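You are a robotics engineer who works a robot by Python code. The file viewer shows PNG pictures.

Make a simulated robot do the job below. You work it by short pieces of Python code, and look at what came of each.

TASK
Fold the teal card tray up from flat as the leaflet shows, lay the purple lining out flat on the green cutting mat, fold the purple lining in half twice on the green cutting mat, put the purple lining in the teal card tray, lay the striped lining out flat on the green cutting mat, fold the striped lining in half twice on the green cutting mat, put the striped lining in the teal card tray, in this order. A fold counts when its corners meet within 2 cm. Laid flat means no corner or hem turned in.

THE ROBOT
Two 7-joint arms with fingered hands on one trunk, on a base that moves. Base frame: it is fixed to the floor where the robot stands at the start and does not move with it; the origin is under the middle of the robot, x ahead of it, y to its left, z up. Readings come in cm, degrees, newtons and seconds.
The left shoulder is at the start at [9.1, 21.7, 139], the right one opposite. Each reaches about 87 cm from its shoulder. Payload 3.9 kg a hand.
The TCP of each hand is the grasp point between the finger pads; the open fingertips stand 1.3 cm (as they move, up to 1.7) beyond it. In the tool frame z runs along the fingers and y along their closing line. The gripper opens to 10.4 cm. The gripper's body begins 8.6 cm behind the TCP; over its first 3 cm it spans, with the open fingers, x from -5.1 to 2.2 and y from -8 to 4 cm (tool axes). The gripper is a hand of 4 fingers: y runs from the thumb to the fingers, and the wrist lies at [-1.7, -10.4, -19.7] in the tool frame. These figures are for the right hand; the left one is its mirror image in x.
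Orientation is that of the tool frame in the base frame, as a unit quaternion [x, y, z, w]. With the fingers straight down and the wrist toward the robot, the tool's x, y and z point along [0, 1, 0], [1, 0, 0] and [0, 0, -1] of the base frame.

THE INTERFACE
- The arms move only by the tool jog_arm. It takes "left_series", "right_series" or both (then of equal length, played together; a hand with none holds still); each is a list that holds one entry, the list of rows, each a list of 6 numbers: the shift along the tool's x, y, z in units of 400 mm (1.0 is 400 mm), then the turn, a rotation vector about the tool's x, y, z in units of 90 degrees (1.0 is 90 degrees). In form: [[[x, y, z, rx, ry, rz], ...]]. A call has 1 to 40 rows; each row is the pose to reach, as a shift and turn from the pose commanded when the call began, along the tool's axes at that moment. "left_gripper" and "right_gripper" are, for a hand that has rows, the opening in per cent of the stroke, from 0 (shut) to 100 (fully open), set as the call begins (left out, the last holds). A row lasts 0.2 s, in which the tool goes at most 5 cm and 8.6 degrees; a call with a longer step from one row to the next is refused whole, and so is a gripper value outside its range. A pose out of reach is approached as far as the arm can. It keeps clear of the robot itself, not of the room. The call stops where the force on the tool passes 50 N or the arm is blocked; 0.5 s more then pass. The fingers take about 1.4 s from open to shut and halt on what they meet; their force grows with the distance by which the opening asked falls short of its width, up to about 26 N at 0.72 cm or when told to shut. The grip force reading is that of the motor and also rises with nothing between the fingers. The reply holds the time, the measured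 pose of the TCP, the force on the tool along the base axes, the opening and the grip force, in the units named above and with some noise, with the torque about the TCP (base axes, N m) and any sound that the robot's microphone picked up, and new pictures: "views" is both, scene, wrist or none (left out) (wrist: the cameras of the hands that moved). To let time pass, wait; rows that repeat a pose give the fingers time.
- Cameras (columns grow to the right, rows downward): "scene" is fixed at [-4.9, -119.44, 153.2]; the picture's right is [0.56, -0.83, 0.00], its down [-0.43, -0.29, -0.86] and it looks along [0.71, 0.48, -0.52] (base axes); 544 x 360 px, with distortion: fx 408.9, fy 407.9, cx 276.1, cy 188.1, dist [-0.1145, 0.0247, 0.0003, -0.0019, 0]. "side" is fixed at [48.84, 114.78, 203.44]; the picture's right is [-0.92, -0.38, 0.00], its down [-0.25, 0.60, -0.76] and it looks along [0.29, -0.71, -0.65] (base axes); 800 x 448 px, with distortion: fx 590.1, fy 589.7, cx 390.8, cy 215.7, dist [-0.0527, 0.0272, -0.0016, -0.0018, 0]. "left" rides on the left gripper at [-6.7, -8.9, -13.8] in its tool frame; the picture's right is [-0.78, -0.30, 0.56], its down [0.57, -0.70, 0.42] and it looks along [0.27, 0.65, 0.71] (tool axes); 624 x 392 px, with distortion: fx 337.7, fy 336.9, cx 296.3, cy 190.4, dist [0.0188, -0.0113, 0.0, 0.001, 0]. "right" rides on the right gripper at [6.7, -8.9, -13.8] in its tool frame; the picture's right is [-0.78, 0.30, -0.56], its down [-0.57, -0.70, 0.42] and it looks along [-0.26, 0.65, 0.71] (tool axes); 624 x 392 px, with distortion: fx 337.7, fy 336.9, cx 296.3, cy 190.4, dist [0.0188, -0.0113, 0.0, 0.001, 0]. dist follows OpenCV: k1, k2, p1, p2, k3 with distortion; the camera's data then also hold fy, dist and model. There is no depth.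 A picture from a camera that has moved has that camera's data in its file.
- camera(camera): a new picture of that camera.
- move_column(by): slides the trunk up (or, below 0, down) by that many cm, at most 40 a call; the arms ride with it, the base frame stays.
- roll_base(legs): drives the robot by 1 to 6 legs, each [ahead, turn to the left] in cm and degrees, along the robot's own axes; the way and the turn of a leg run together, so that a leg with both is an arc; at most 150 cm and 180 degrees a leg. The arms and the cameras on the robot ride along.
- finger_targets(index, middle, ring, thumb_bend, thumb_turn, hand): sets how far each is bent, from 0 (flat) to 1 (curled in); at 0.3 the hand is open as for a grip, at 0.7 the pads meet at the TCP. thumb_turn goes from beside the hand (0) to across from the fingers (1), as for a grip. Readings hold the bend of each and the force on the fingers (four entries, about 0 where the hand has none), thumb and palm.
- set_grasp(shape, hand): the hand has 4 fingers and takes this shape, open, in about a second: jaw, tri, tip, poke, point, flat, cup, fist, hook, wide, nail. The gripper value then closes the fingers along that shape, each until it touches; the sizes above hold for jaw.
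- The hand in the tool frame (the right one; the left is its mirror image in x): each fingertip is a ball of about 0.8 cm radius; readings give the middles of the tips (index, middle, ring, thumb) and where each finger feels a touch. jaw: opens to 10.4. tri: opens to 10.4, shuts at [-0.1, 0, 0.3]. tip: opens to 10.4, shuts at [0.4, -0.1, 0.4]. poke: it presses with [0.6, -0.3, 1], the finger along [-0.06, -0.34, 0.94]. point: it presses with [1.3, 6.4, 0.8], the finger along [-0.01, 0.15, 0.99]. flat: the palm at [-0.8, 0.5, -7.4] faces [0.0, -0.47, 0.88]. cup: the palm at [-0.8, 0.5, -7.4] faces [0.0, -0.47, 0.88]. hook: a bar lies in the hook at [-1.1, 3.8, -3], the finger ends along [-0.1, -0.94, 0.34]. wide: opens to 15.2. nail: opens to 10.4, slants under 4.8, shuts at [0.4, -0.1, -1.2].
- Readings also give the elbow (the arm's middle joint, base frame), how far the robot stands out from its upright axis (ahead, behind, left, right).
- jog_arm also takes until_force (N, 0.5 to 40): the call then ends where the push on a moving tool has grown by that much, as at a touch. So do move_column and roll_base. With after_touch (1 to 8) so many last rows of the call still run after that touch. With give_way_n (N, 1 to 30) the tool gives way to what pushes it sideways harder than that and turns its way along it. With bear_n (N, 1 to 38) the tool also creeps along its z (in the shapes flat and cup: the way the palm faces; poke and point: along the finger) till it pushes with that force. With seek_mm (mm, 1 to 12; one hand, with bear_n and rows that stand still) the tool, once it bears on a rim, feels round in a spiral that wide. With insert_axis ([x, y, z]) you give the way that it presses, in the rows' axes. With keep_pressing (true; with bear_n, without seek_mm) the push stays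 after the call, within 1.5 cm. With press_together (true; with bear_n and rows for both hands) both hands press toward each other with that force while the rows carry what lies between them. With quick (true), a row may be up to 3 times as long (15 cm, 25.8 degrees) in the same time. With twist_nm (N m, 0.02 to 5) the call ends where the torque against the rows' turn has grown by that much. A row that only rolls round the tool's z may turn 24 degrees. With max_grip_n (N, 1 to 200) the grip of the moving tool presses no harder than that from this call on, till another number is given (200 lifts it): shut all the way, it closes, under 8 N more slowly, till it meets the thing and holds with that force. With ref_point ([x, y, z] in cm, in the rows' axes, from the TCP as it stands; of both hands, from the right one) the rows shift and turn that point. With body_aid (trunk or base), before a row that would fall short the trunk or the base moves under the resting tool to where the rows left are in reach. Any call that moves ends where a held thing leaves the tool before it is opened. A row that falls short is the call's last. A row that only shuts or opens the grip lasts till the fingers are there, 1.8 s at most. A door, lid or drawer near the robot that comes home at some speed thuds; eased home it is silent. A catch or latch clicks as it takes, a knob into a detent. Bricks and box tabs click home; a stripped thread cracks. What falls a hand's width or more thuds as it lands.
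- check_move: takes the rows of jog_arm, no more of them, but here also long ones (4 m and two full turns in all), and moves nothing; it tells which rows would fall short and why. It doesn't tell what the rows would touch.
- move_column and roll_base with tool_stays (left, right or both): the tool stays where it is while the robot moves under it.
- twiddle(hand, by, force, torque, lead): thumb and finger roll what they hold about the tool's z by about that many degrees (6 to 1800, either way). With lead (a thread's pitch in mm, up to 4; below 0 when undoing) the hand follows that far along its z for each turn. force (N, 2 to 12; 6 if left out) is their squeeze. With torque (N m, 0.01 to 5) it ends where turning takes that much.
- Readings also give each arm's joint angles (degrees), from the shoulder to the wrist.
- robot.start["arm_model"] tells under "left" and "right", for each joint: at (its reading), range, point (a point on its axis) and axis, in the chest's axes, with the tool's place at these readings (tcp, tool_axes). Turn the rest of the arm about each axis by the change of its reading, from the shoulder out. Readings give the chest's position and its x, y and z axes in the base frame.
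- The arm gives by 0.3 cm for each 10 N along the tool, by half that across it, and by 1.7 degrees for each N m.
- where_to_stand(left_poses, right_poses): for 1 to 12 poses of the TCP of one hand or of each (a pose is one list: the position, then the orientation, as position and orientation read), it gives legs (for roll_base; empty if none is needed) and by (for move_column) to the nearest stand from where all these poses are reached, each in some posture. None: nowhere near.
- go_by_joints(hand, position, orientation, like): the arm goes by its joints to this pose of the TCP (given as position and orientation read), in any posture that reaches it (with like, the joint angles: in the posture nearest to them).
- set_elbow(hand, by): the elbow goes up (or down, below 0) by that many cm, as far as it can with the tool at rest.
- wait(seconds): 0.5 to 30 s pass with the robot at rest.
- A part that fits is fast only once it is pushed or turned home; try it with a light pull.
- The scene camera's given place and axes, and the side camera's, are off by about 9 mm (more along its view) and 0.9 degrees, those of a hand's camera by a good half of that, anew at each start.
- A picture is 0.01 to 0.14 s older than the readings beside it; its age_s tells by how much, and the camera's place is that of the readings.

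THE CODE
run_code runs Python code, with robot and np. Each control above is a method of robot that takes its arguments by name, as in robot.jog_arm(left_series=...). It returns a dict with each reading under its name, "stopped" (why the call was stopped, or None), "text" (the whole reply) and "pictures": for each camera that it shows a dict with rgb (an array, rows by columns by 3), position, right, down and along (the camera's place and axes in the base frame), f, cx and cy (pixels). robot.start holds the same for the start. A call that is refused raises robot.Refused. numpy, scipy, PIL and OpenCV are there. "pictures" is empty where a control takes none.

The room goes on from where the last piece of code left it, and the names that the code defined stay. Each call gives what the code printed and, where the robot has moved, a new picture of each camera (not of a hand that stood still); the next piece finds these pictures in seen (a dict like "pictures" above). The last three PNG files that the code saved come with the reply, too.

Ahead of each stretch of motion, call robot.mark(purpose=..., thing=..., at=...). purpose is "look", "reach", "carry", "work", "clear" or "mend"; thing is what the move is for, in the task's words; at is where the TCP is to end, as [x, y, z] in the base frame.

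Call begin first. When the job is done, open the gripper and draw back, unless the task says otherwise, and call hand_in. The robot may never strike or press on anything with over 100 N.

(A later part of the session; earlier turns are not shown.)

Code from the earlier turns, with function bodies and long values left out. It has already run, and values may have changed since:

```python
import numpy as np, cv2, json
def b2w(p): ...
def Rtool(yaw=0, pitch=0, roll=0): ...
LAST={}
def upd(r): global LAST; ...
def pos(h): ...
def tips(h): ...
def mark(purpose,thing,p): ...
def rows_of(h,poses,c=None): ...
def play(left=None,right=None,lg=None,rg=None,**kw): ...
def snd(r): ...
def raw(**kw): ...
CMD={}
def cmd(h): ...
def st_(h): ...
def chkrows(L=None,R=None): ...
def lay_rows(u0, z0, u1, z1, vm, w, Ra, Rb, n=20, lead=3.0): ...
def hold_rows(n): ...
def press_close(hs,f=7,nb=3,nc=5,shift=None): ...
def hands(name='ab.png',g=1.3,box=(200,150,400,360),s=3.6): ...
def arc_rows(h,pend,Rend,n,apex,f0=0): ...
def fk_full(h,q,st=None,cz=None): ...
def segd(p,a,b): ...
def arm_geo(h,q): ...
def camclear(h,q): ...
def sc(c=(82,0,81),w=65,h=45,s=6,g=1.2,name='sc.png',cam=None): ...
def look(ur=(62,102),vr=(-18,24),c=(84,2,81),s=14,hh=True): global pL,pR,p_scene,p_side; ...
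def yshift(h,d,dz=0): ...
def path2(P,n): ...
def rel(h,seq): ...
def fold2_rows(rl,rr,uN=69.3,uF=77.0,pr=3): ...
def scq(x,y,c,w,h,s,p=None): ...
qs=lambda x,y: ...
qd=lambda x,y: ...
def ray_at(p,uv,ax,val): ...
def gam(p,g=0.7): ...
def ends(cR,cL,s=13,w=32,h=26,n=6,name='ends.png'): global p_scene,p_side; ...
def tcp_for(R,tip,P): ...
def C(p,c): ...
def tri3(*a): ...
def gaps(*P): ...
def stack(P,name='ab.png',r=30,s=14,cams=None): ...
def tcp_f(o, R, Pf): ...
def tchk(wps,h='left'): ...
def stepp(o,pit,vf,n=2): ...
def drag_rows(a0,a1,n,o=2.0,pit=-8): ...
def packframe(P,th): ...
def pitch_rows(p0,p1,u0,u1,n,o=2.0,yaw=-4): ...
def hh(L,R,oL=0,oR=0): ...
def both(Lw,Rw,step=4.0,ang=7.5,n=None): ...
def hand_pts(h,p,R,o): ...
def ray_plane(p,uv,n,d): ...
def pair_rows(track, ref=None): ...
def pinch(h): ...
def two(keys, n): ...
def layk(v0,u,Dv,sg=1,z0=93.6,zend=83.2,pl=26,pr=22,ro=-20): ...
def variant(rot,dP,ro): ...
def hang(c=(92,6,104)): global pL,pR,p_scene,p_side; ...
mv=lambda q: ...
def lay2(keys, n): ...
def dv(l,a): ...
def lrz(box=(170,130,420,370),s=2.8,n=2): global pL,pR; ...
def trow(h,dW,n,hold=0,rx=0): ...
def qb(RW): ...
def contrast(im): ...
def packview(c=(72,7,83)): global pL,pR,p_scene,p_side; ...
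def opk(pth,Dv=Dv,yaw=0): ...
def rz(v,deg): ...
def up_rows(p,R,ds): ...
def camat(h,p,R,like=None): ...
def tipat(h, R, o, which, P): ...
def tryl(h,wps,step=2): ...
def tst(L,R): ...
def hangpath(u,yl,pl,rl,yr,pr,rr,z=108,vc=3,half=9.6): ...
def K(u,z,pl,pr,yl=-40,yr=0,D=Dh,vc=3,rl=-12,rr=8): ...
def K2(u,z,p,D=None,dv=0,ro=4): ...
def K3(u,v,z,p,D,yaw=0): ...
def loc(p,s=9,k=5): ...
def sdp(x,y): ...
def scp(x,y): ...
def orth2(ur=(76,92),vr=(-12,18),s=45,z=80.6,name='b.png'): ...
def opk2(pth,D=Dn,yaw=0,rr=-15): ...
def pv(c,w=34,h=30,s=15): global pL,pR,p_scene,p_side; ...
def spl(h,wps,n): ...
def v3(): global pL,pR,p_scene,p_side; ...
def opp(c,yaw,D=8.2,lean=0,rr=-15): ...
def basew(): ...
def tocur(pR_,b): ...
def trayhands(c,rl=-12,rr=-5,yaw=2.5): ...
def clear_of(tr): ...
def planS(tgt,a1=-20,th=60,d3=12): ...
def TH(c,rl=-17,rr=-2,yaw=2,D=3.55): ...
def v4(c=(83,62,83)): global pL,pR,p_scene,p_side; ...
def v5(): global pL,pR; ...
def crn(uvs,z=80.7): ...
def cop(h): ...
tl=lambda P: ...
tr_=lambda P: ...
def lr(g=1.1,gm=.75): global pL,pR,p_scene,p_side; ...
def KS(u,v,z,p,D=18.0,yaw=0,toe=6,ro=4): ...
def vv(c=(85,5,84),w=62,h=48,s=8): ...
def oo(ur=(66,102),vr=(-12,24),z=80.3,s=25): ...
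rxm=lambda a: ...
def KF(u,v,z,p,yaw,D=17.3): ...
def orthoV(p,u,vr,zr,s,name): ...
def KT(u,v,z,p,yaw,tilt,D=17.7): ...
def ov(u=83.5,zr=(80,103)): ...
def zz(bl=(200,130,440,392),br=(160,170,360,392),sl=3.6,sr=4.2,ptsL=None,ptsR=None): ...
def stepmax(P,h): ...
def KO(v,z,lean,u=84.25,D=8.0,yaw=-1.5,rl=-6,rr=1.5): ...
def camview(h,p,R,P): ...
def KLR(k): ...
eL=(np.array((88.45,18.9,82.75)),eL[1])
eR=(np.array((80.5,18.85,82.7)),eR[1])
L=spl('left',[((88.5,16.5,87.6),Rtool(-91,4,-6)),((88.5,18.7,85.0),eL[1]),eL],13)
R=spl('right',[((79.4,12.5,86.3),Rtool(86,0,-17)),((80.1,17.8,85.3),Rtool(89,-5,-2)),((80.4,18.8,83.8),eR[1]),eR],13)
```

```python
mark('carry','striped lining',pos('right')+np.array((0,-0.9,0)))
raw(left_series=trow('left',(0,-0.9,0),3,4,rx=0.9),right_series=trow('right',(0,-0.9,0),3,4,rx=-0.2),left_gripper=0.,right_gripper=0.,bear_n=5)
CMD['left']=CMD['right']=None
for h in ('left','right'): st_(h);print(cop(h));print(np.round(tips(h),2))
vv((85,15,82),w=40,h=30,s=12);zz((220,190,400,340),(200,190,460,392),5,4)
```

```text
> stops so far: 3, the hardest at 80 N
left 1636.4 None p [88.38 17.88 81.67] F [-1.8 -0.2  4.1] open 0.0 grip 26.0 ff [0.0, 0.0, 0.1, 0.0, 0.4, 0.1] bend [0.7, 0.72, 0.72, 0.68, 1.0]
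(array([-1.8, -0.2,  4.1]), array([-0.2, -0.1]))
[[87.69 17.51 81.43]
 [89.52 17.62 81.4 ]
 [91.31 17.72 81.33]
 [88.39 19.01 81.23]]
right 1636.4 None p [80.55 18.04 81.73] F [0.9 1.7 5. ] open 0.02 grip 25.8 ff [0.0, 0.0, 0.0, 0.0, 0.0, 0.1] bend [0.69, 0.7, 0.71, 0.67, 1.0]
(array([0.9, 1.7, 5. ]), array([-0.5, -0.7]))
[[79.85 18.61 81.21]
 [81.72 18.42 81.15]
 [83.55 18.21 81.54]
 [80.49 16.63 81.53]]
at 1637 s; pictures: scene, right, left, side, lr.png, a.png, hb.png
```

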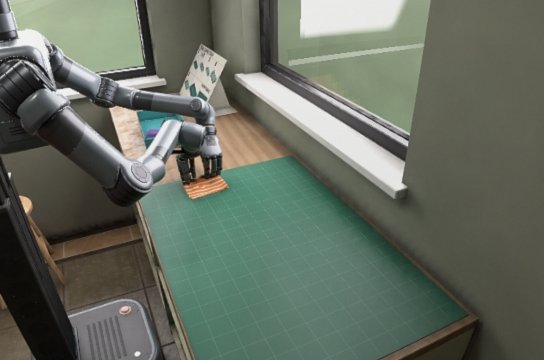

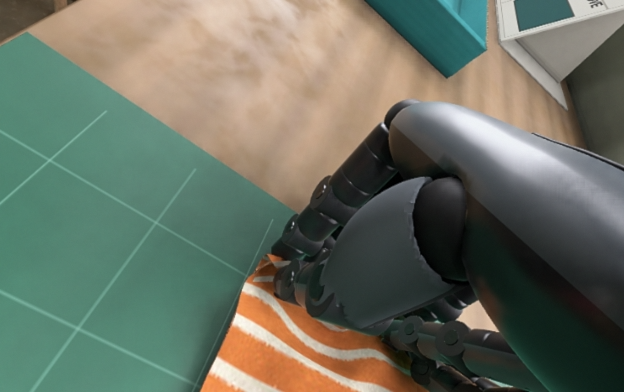

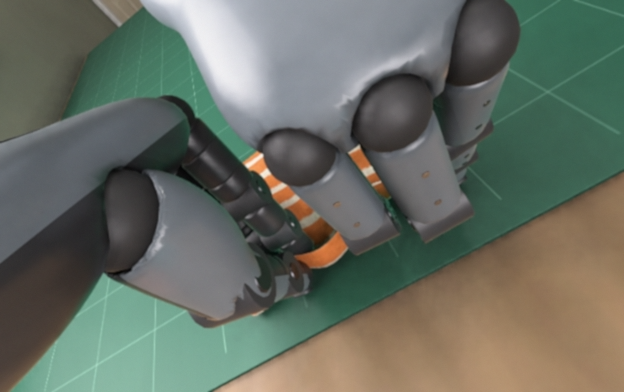

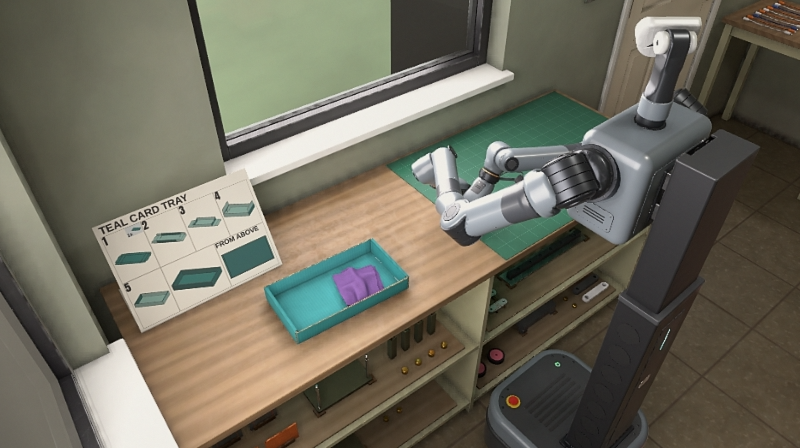

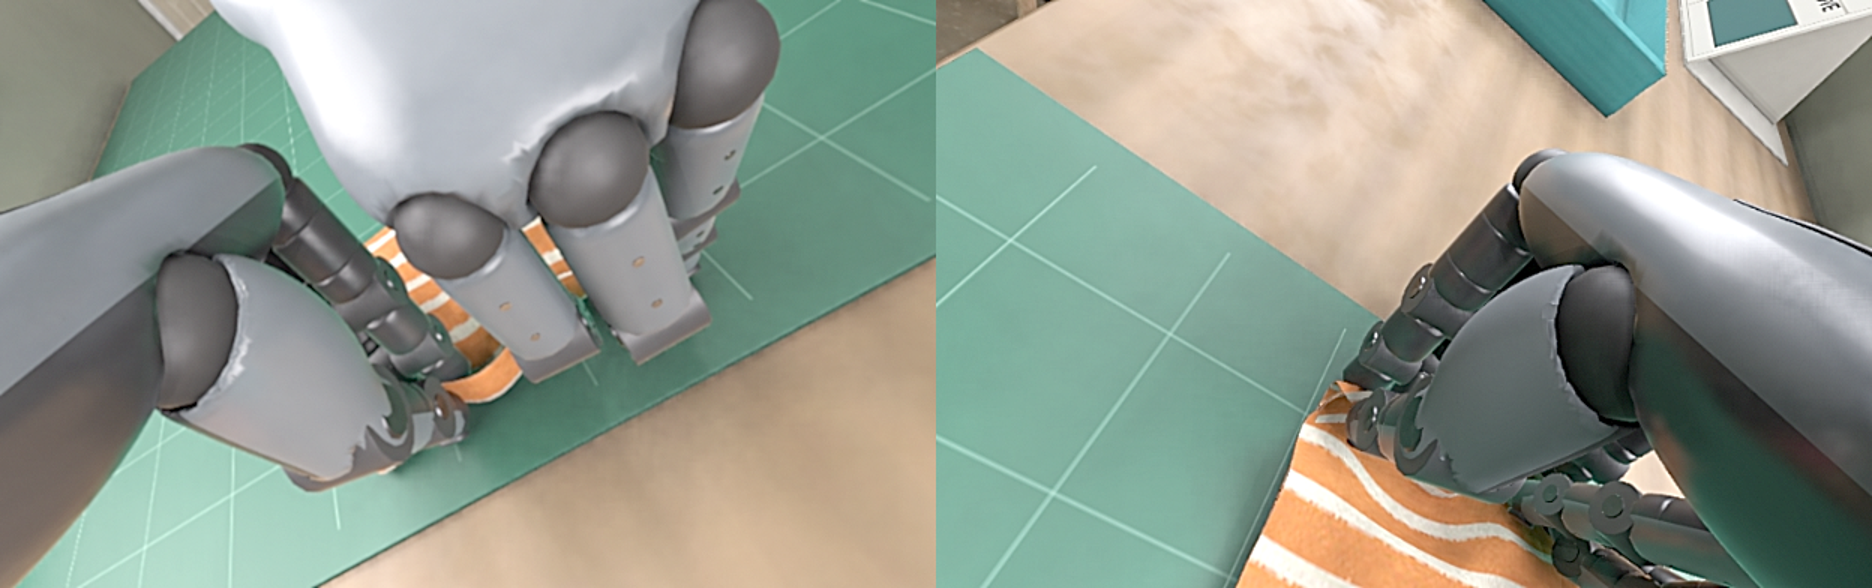

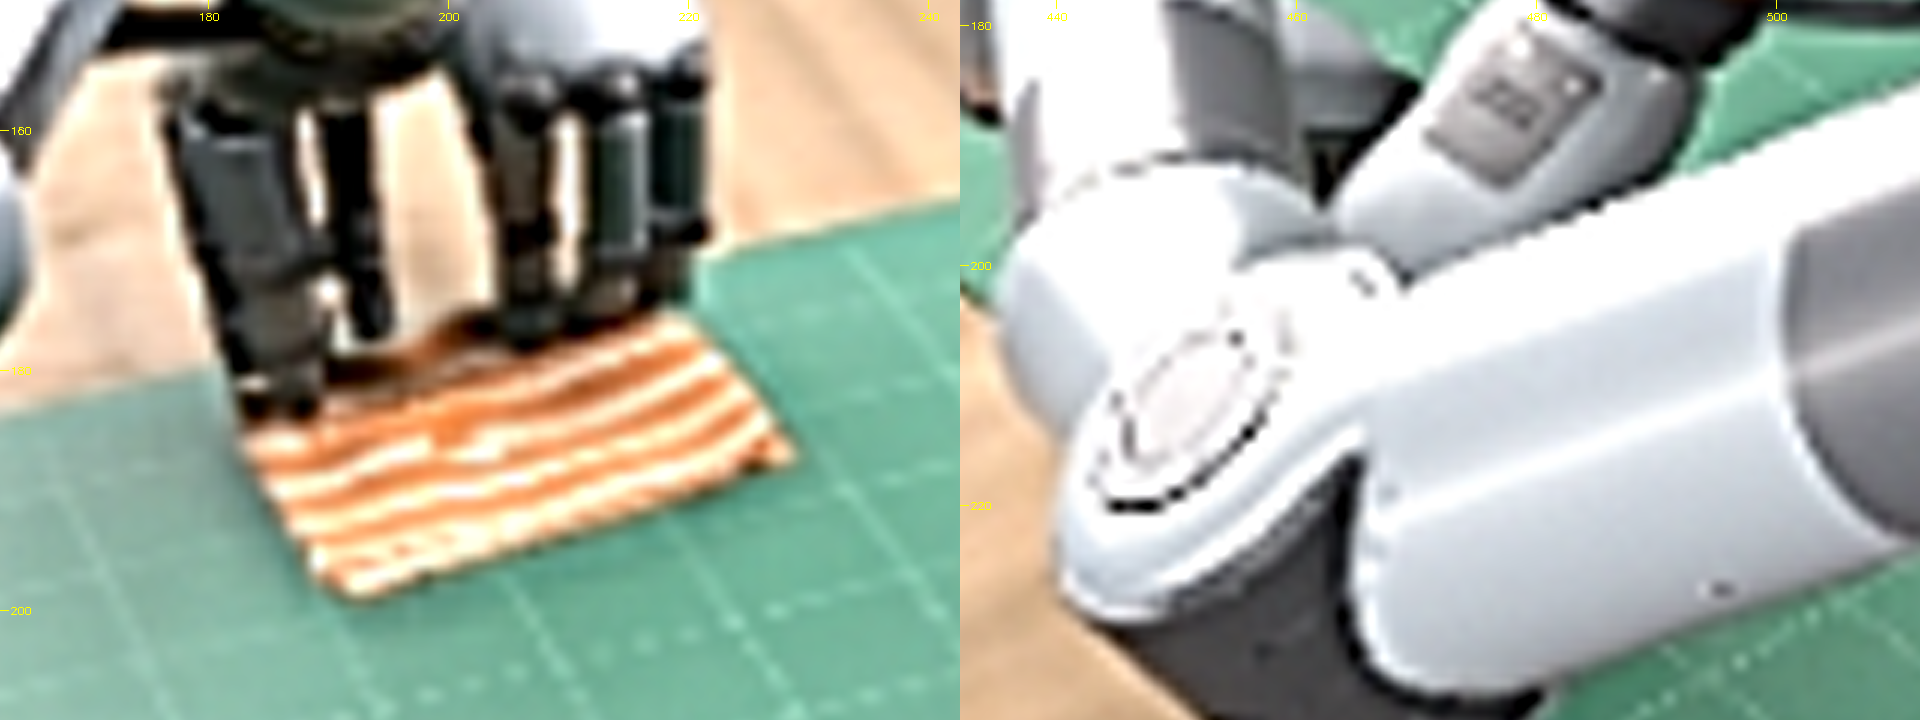

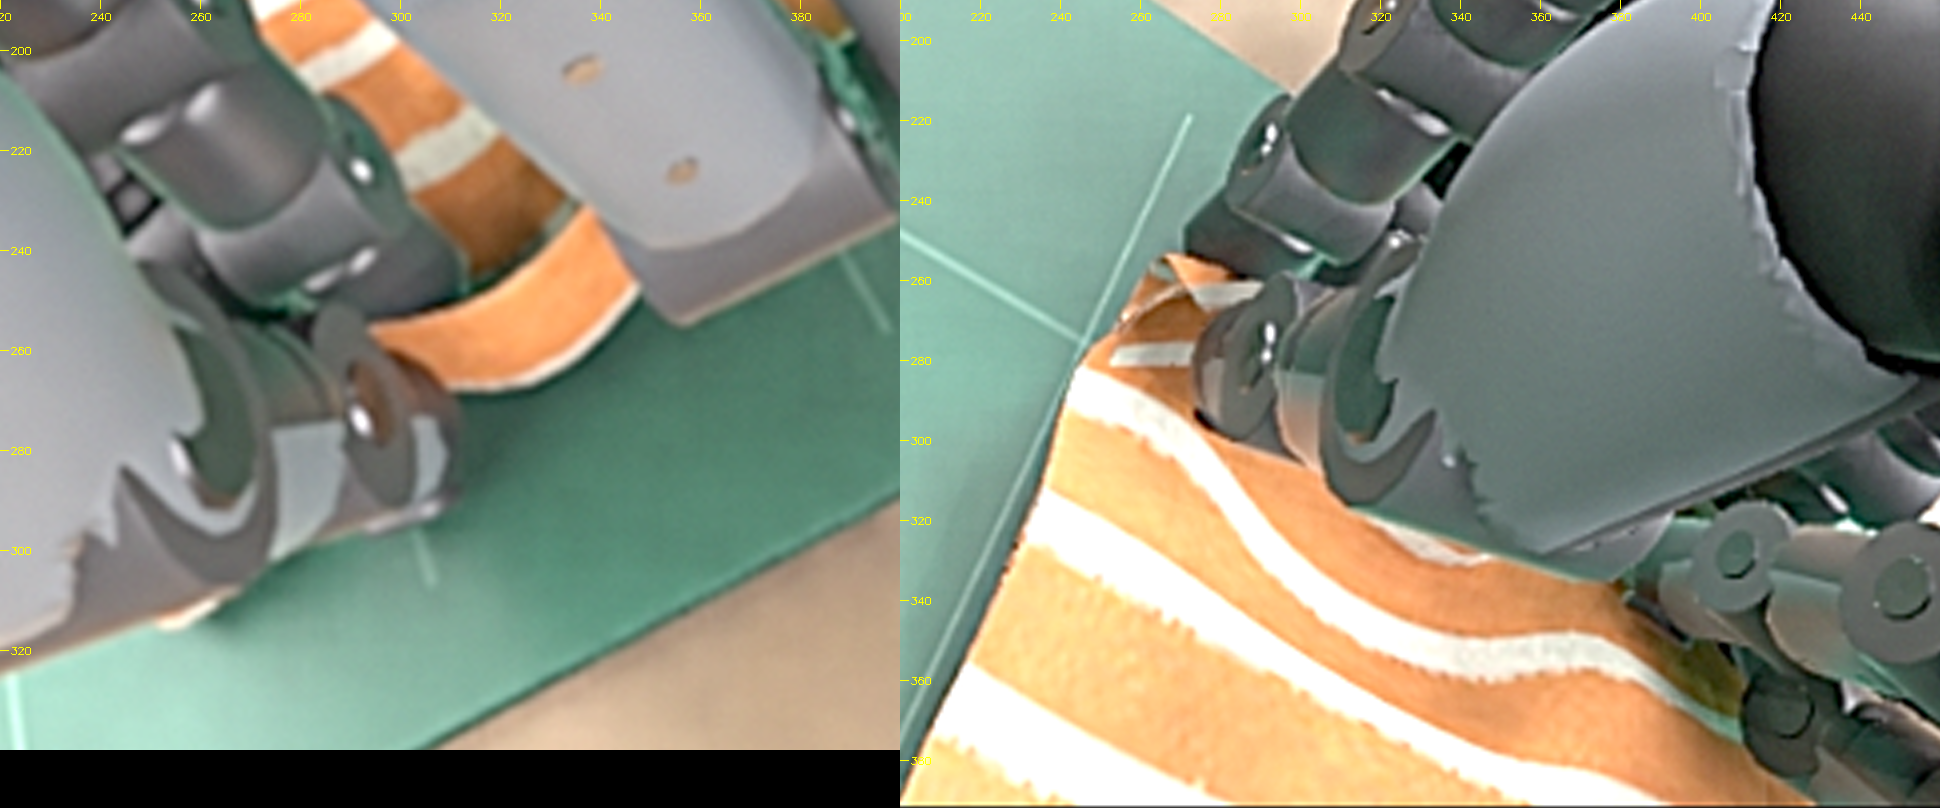

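```python
(a,Ra),(b,Rb)=cmd('left'),cmd('right')
print(np.round(a,2),np.round(b,2))
zs=(0.4,1.1,2.1,3.2,4.2,4.7)
L=[(a+np.array((0,-0.2*z,z)),Ra) for z in zs];R=[(b+np.array((0,-0.2*z,z)),Rb) for z in zs]
print(hh(L[-1:],R[-1:],.3,.3));assert chkrows(L,R)
mark('carry','striped lining',R[-1][0])
play(L,R)
for h in ('left','right'): st_(h)
vv((85,15,83),w=40,h=30,s=12);zz((220,190,520,392),(190,190,460,392),3.4,3.6)
```

```text
[88.4  17.88 81.55] [80.54 18.01 81.58]
[(1.4, 7, 32)]
  > stops so far: 3, the hardest at 80 N
left 1638.4 None p [88.53 17.01 86.19] F [-1.4 -0.5  0.8] open 0.0 grip 11.7 ff [0.1, 0.0, 0.1, 0.0, 0.0, 0.0] bend [0.69, 0.71, 0.72, 0.7, 1.0]
right 1638.4 None p [80.42 16.86 86.16] F [1.9 0.4 0.7] open 0.02 grip 26.2 ff [0.0, 0.0, 0.0, 0.0, 0.1, 0.1] bend [0.69, 0.71, 0.71, 0.69, 1.0]
at 1638 s; pictures: scene, right, left, side, lr.png, a.png, hb.png
```

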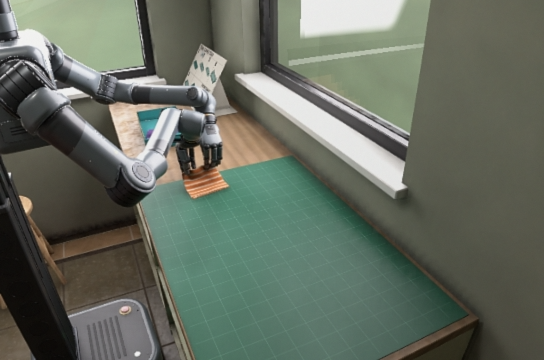

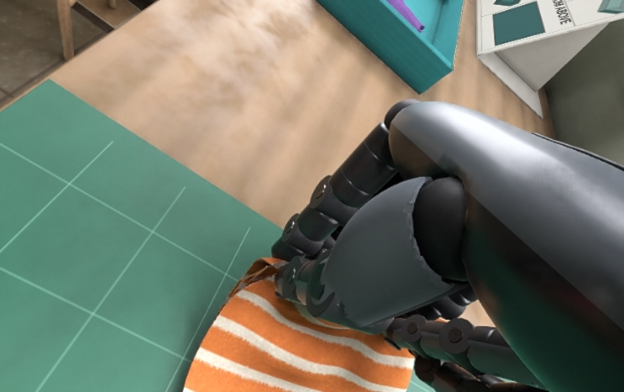

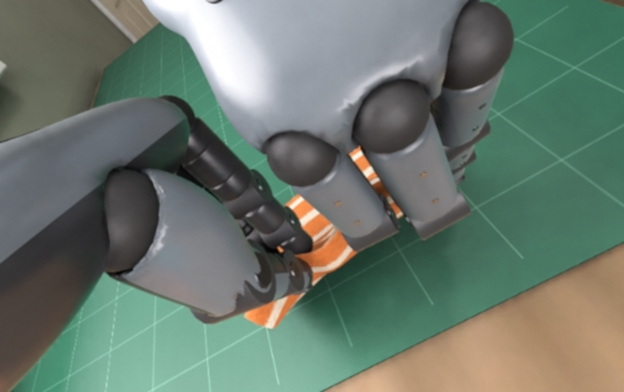

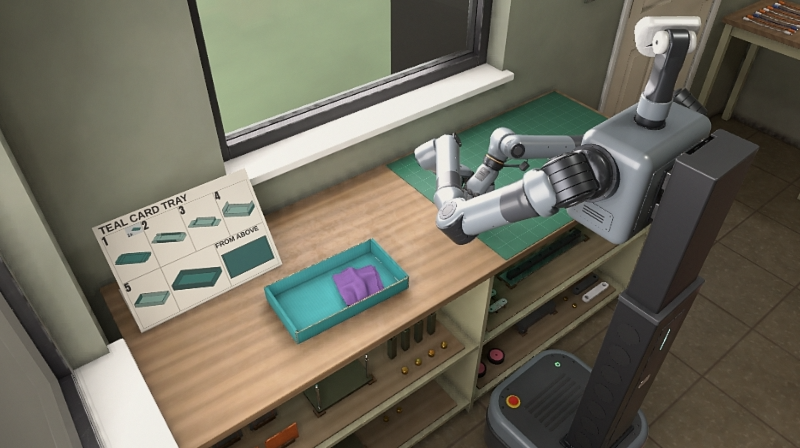

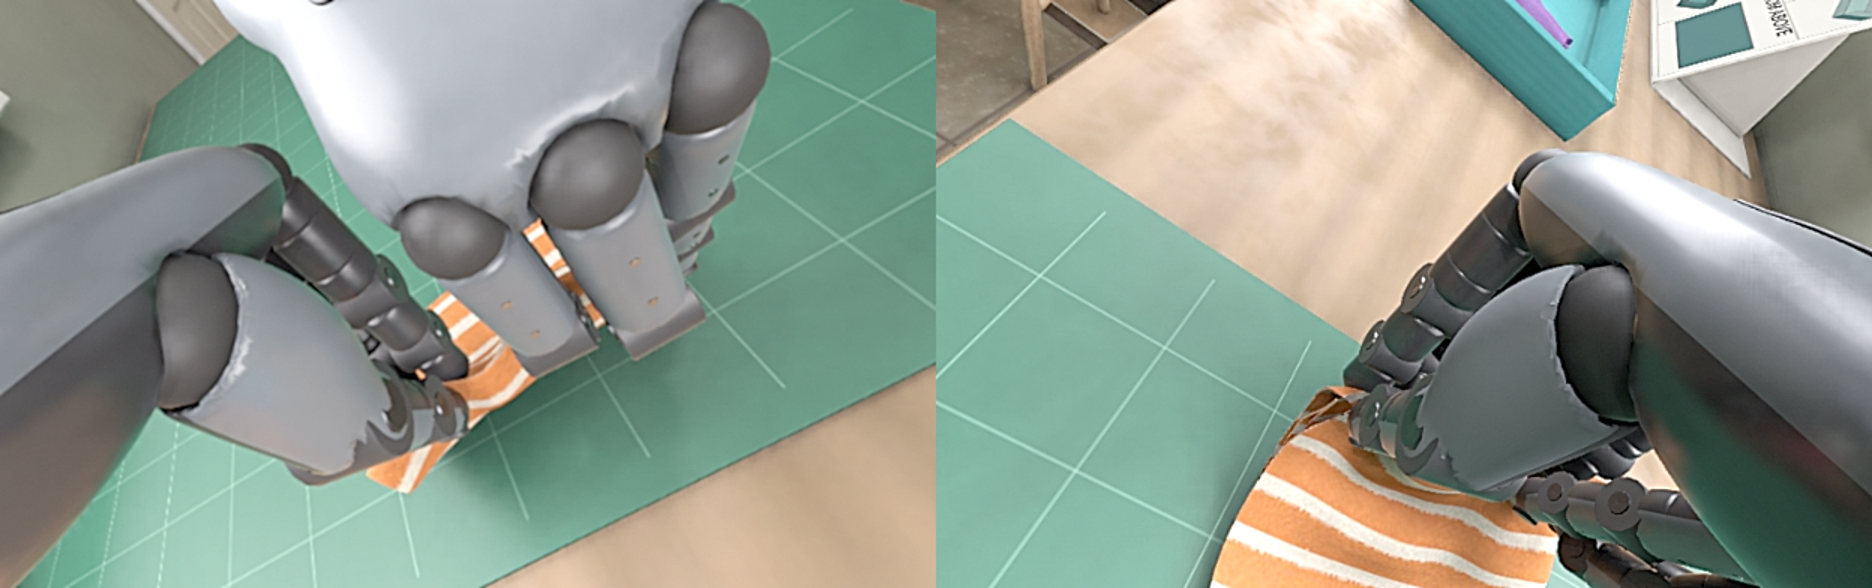

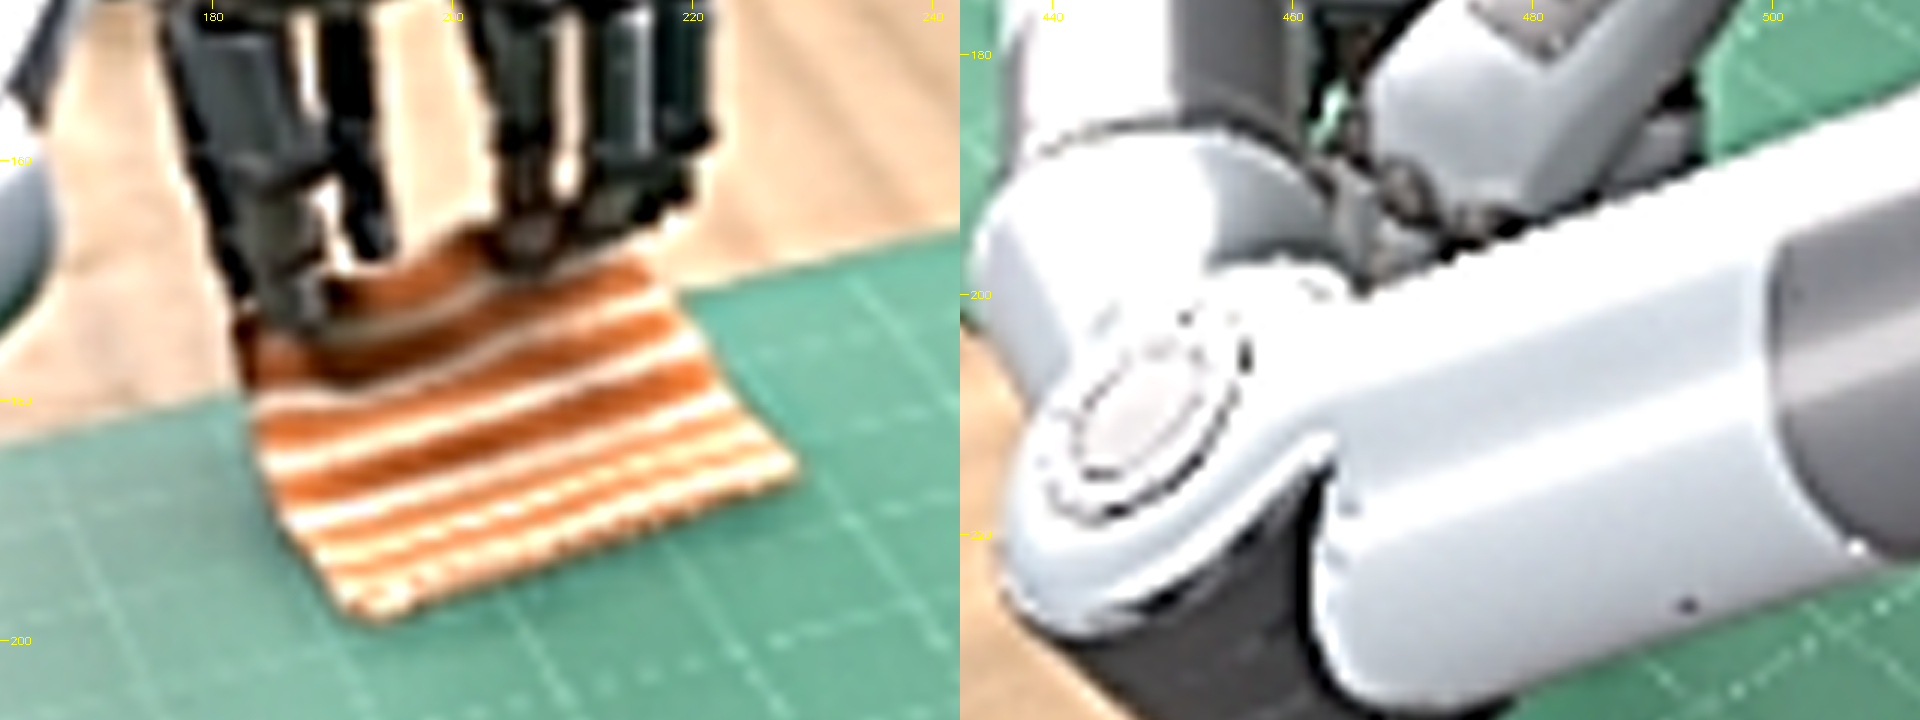

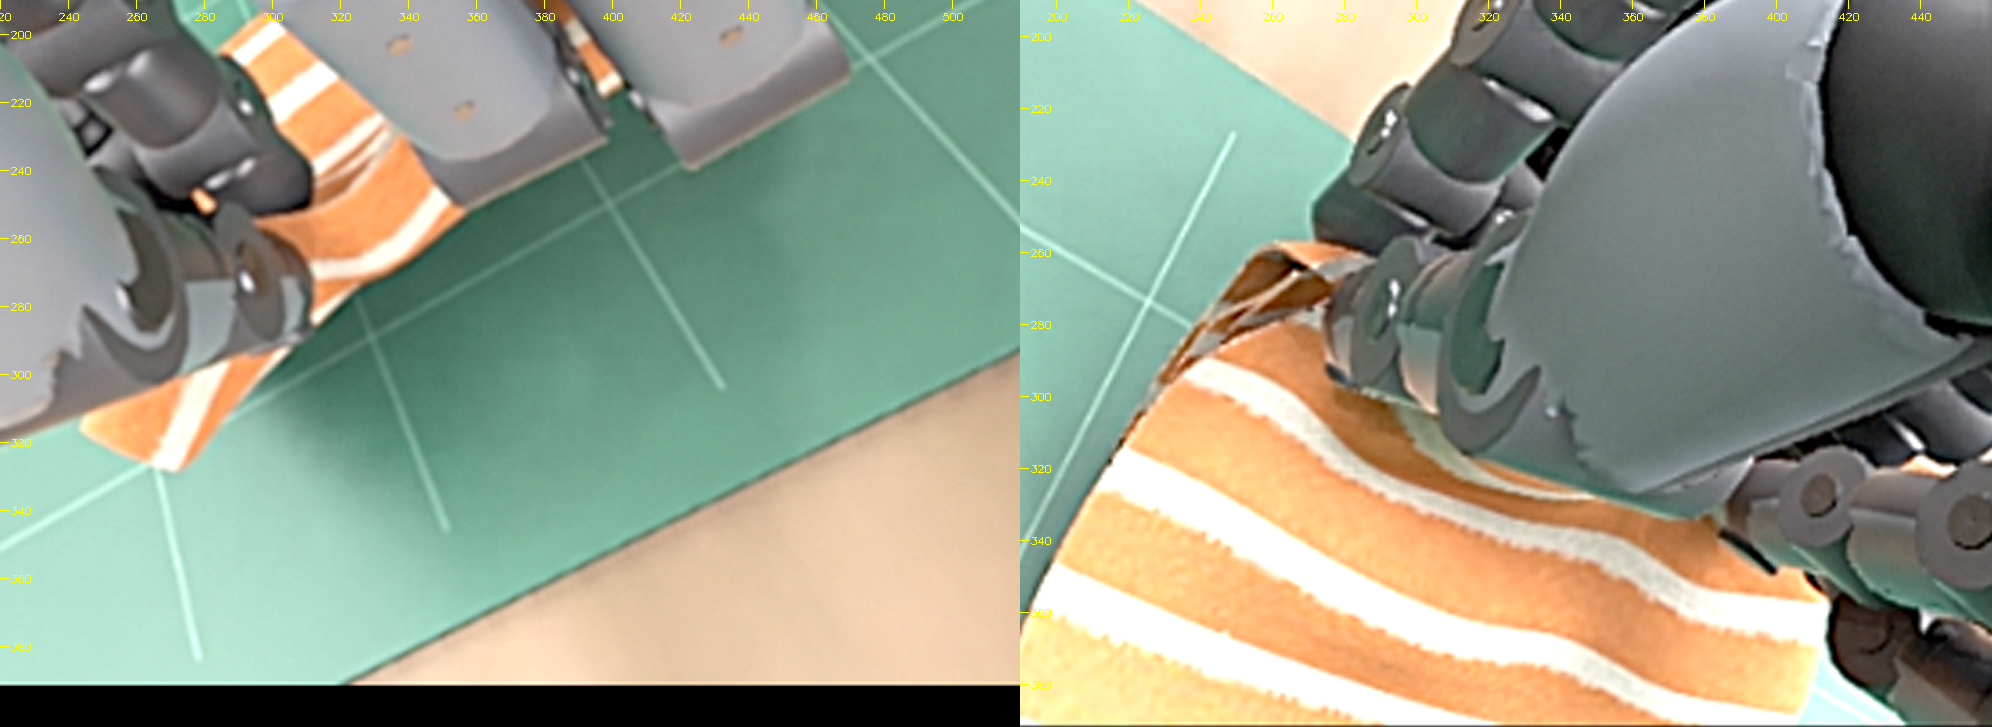

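```python
L,R=lay2([KO(16.4,92,2,u=84.4,D=7.8,yaw=-1),KO(16.4,100.5,0,u=84.4,D=7.8,yaw=-1)],13)
tst(L,R);assert chkrows(L,R)
mark('carry','striped lining',R[-1][0])
play(L,R)
for h in ('left','right'): st_(h)
vv((85,16,94),w=40,h=30,s=12);zz((220,170,520,392),(170,220,460,392),3.4,3.6)
```

```text
13 [] (1.2, 7, 32) 8.1
  > stops so far: 3, the hardest at 80 N
left 1641.5 None p [ 88.15  16.07 100.58] F [-0.4 -0.9  1.2] open 0.0 grip 11.3 ff [0.0, 0.0, 0.0, 0.0, 0.0, 0.1] bend [0.69, 0.71, 0.72, 0.7, 1.0]
right 1641.5 None p [ 80.57  16.5  100.52] F [ 0.   0.  -0.7] open 0.02 grip 26.1 ff [0.0, 0.0, 0.0, 0.0, 0.0, 0.1] bend [0.7, 0.71, 0.72, 0.69, 1.0]
at 1642 s; pictures: scene, right, left, side, lr.png, a.png
```

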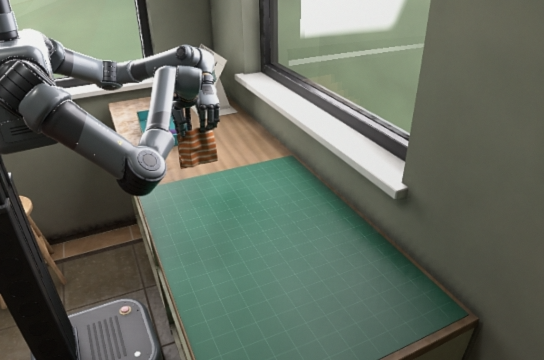

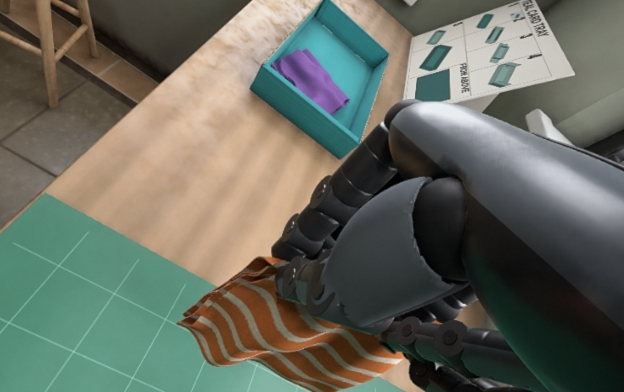

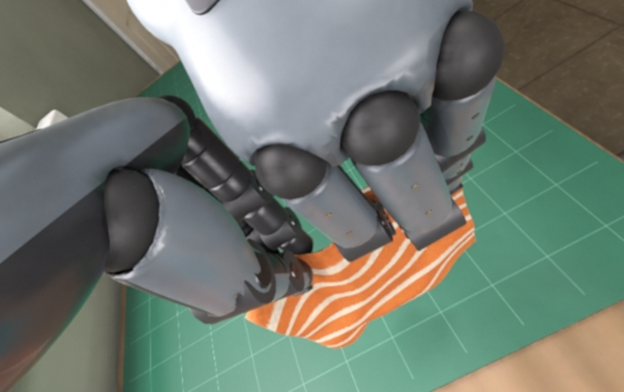

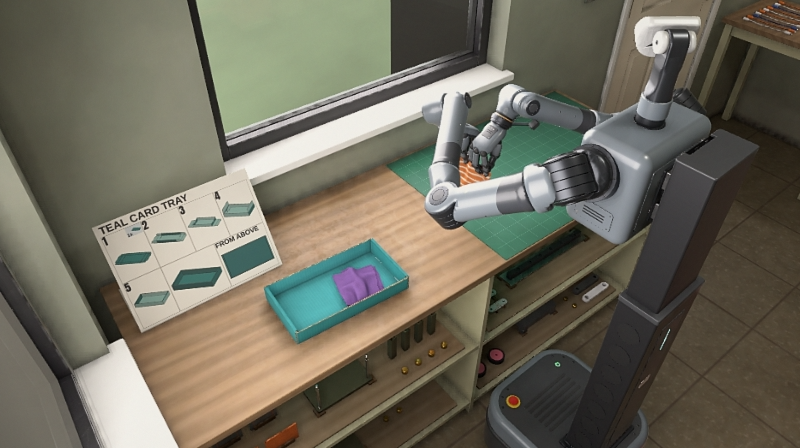

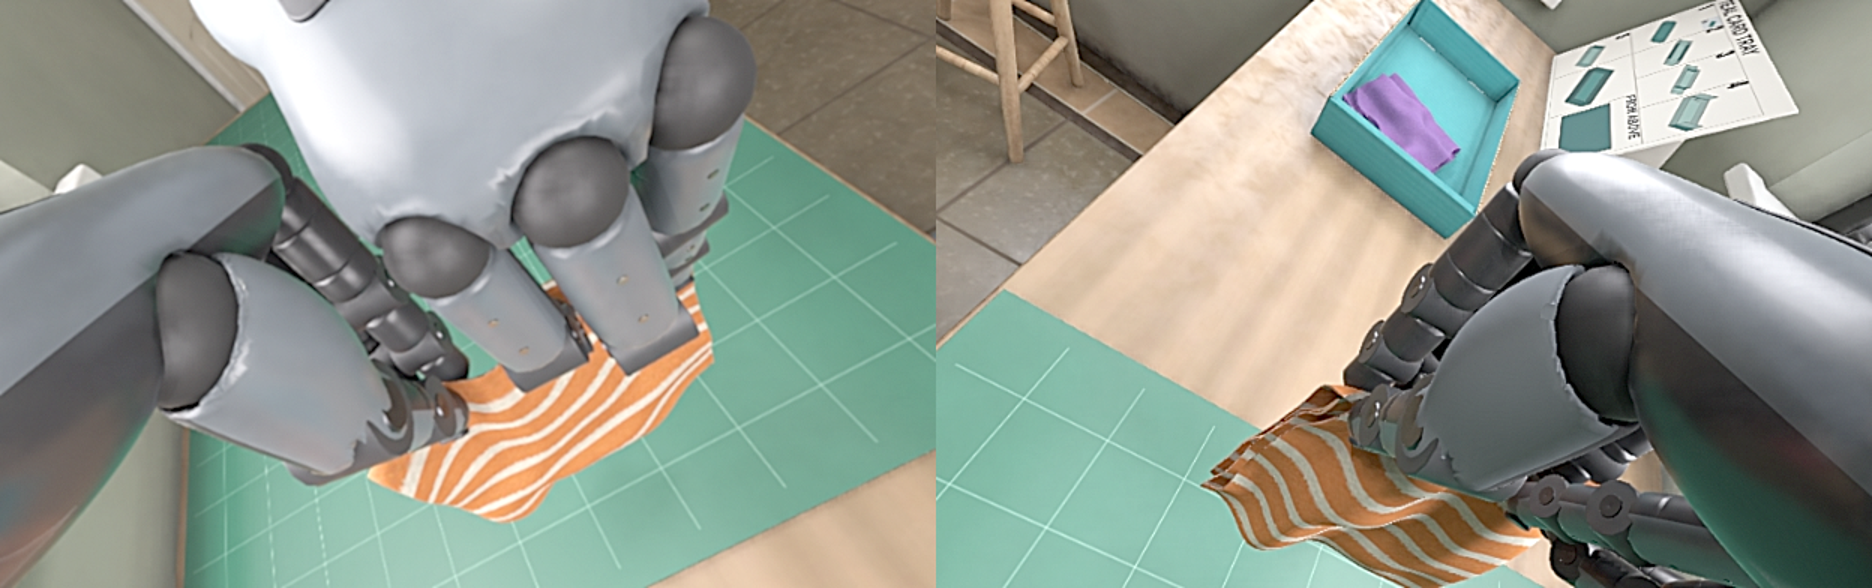

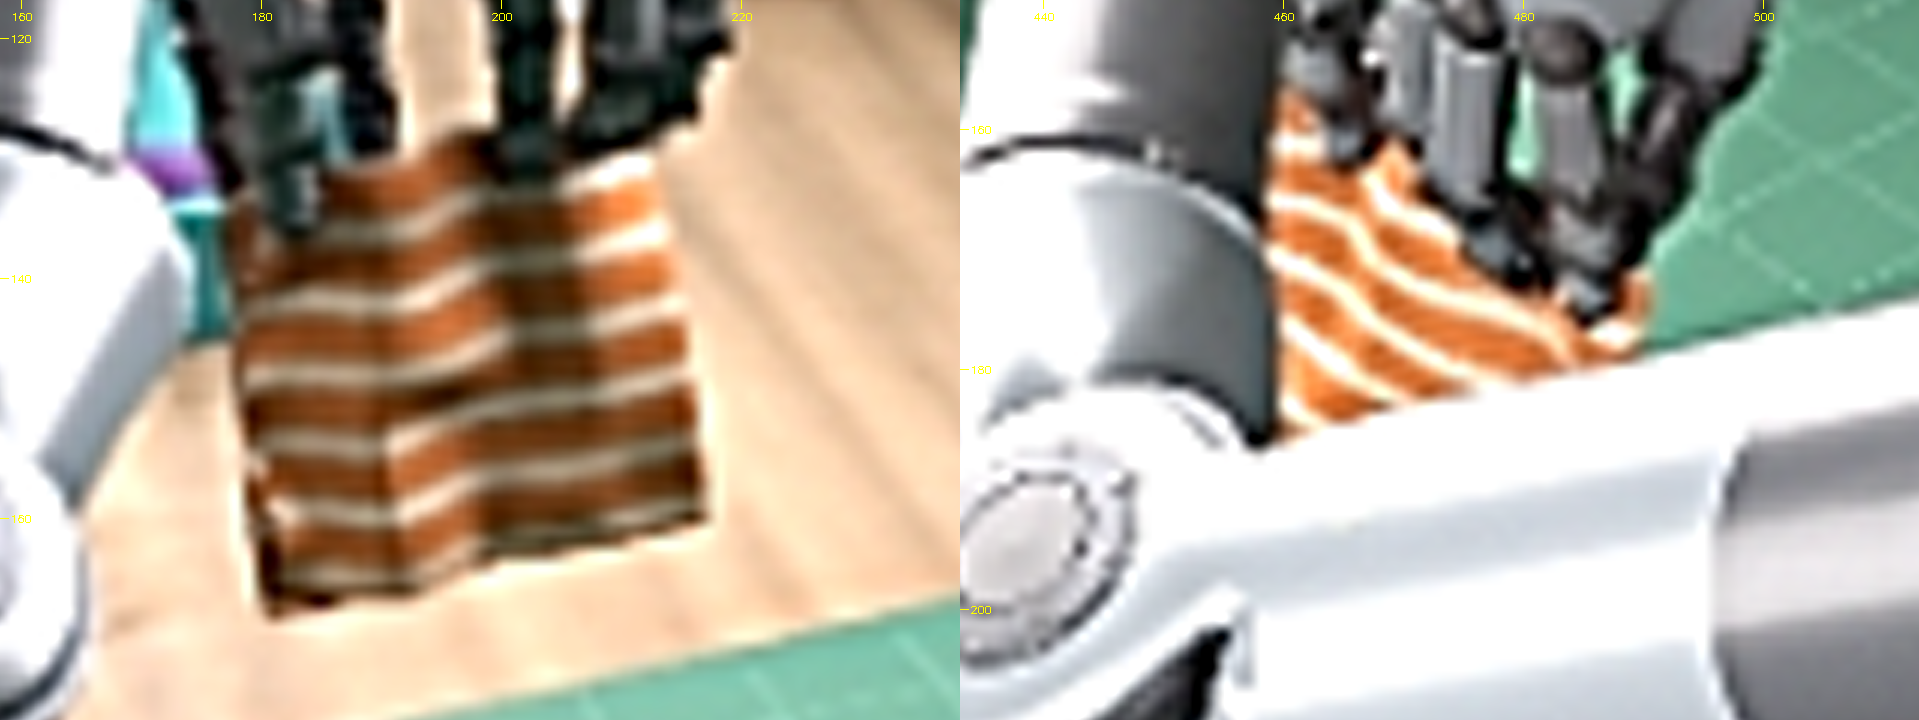

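```python
zz((300,180,500,360),(165,245,295,375),5,7.5)
for tgt in [(34.4,49,5),(34.4,50,4)]:
    for a1,th,d3 in [(0,65,12),(0,60,12),(0,55,14)]:
        print(tgt,a1,th,d3,planS(np.array(tgt),a1,th,d3))
```

```text
(34.4, 49, 5) 0 65 12 ([[-24.2, 0.0], [0.0, 63.6], [34.9, 0.0], [12.0, -60.0]], array([5.1, 8.5]))
(34.4, 49, 5) 0 60 12 ([[-28.4, 0.0], [0.0, 58.6], [37.0, 0.0], [12.0, -55.0]], array([5.2, 8.7]))
(34.4, 49, 5) 0 55 14 ([[-34.0, 0.0], [0.0, 53.6], [38.6, 0.0], [14.0, -50.0]], array([5.2, 9. ]))
(34.4, 50, 4) 0 65 12 ([[-24.8, 0.0], [0.0, 63.6], [36.1, 0.0], [12.0, -61.0]], array([5.4, 7.5]))
(34.4, 50, 4) 0 60 12 ([[-29.1, 0.0], [0.0, 58.6], [38.3, 0.0], [12.0, -56.0]], array([5.4, 7.6]))
(34.4, 50, 4) 0 55 14 ([[-34.9, 0.0], [0.0, 53.6], [40.0, 0.0], [14.0, -51.0]], array([5.4, 7.9]))
at 1642 s; pictures: hb.png
```

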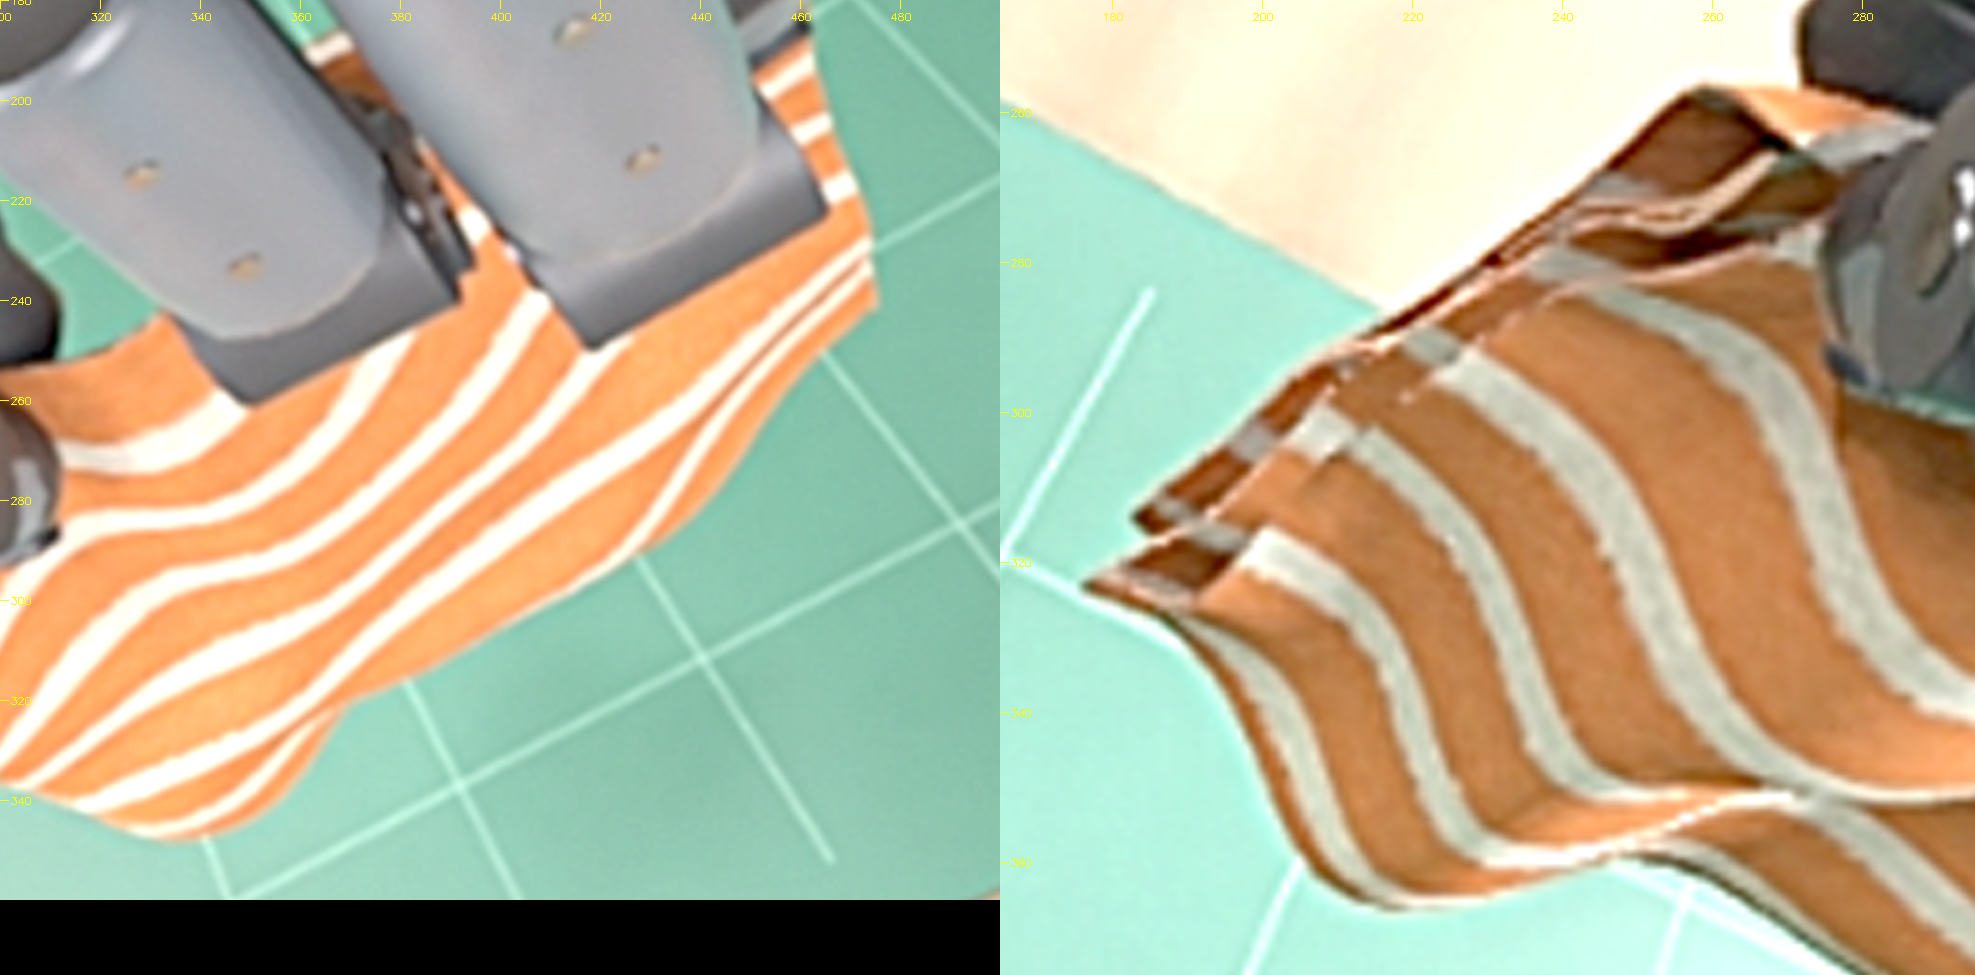

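```python
def keycur(k,base):
    (a,Ra),(b,Rb)=[tocur(x,base) for x in KLR(k)]
    return ((a+b)/2,a-b,Ra,Rb)
def trayu(v): return 85.0+(v-77)*np.tan(np.radians(4.3))
def KTr(v,z,lean,du=0): return KO(v,z,lean,u=trayu(v)+du,yaw=-4.3,D=7.95)
kR=[KTr(78,100,0),KTr(83.2,97,0),KTr(83,93.2,-0.5),KTr(80.6,91.2,-4),KTr(78,89.0,-6.5),KTr(74.8,86.1,-9.5),KTr(72.5,84,-11.5),KTr(71.5,83.1,-12)]
kL=[KTr(68.8,97,0),KTr(69.8,92.9,1),KTr(72.2,91.2,3),KTr(74.8,89.0,4),KTr(78,86.1,5),KTr(80.3,84,5),KTr(81.3,83.0,5)]
for base in [(34.4,49,5),(34.4,50,4),(34.4,50,7),(35.5,50,7),(36,50,10)]:
    for nm,ks in (('R',kR),('L',kL)):
        L,R=lay2([keycur(k,base) for k in ks],36)
        t=robot.check_move(left_series=[rows_of('left',L)],right_series=[rows_of('right',R)])['text']
        print(base,nm,[l[:190] for l in t.split('\n') if 'short' in l])
```

```text
(34.4, 49, 5) R []
(34.4, 49, 5) L []
(34.4, 50, 4) R []
(34.4, 50, 4) L []
(34.4, 50, 7) R []
(34.4, 50, 7) L []
(35.5, 50, 7) R []
(35.5, 50, 7) L []
(36, 50, 10) R []
(36, 50, 10) L []
at 1642 s; pictures: scene, side
```

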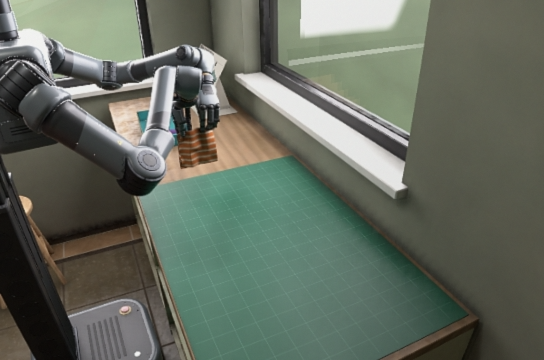

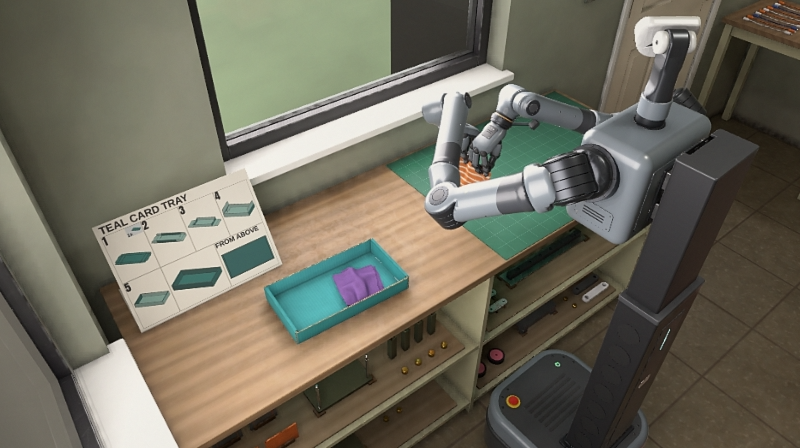

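```python
print(np.round(b2w(np.array(LAST['left_elbow'])),1),np.round(b2w(np.array(LAST['right_elbow'])),1))
lg,cl=planS(np.array((34.4,49,5)),0,65,12);print(lg,cl)
mark('carry','striped lining',(80,57.5,100.5))
r=upd(robot.roll_base(legs=lg));CMD['left']=CMD['right']=None
print(r['stopped'],basew(),snd(r))
for h in ('left','right'): st_(h)
vv((85,66,88),w=60,h=45,s=8)
```

```text
[ 63.7  47.4 114. ] [ 62.9 -21.3 109.3]
[[-24.2, 0.0], [0.0, 63.6], [34.9, 0.0], [12.0, -60.0]] [5.1 8.5]
None [34.94537794 49.16536139  4.6       ] ['stops so far: 3, the hardest at 80 N']
left 1651.7 None p [ 88.38  56.98 100.53] F [0.1 0.6 0. ] open 0.0 grip 11.9 ff [0.0, 0.0, 0.0, 0.0, 0.1, 0.0] bend [0.69, 0.71, 0.72, 0.7, 1.0]
right 1651.7 None p [ 80.81  57.05 100.5 ] F [-0.3  0.2 -0.1] open 0.02 grip 26.3 ff [0.2, 0.1, 0.0, 0.1, 0.0, 0.0] bend [0.7, 0.71, 0.72, 0.69, 1.0]
at 1661 s; pictures: scene, right, left, side, lr.png, a.png
```

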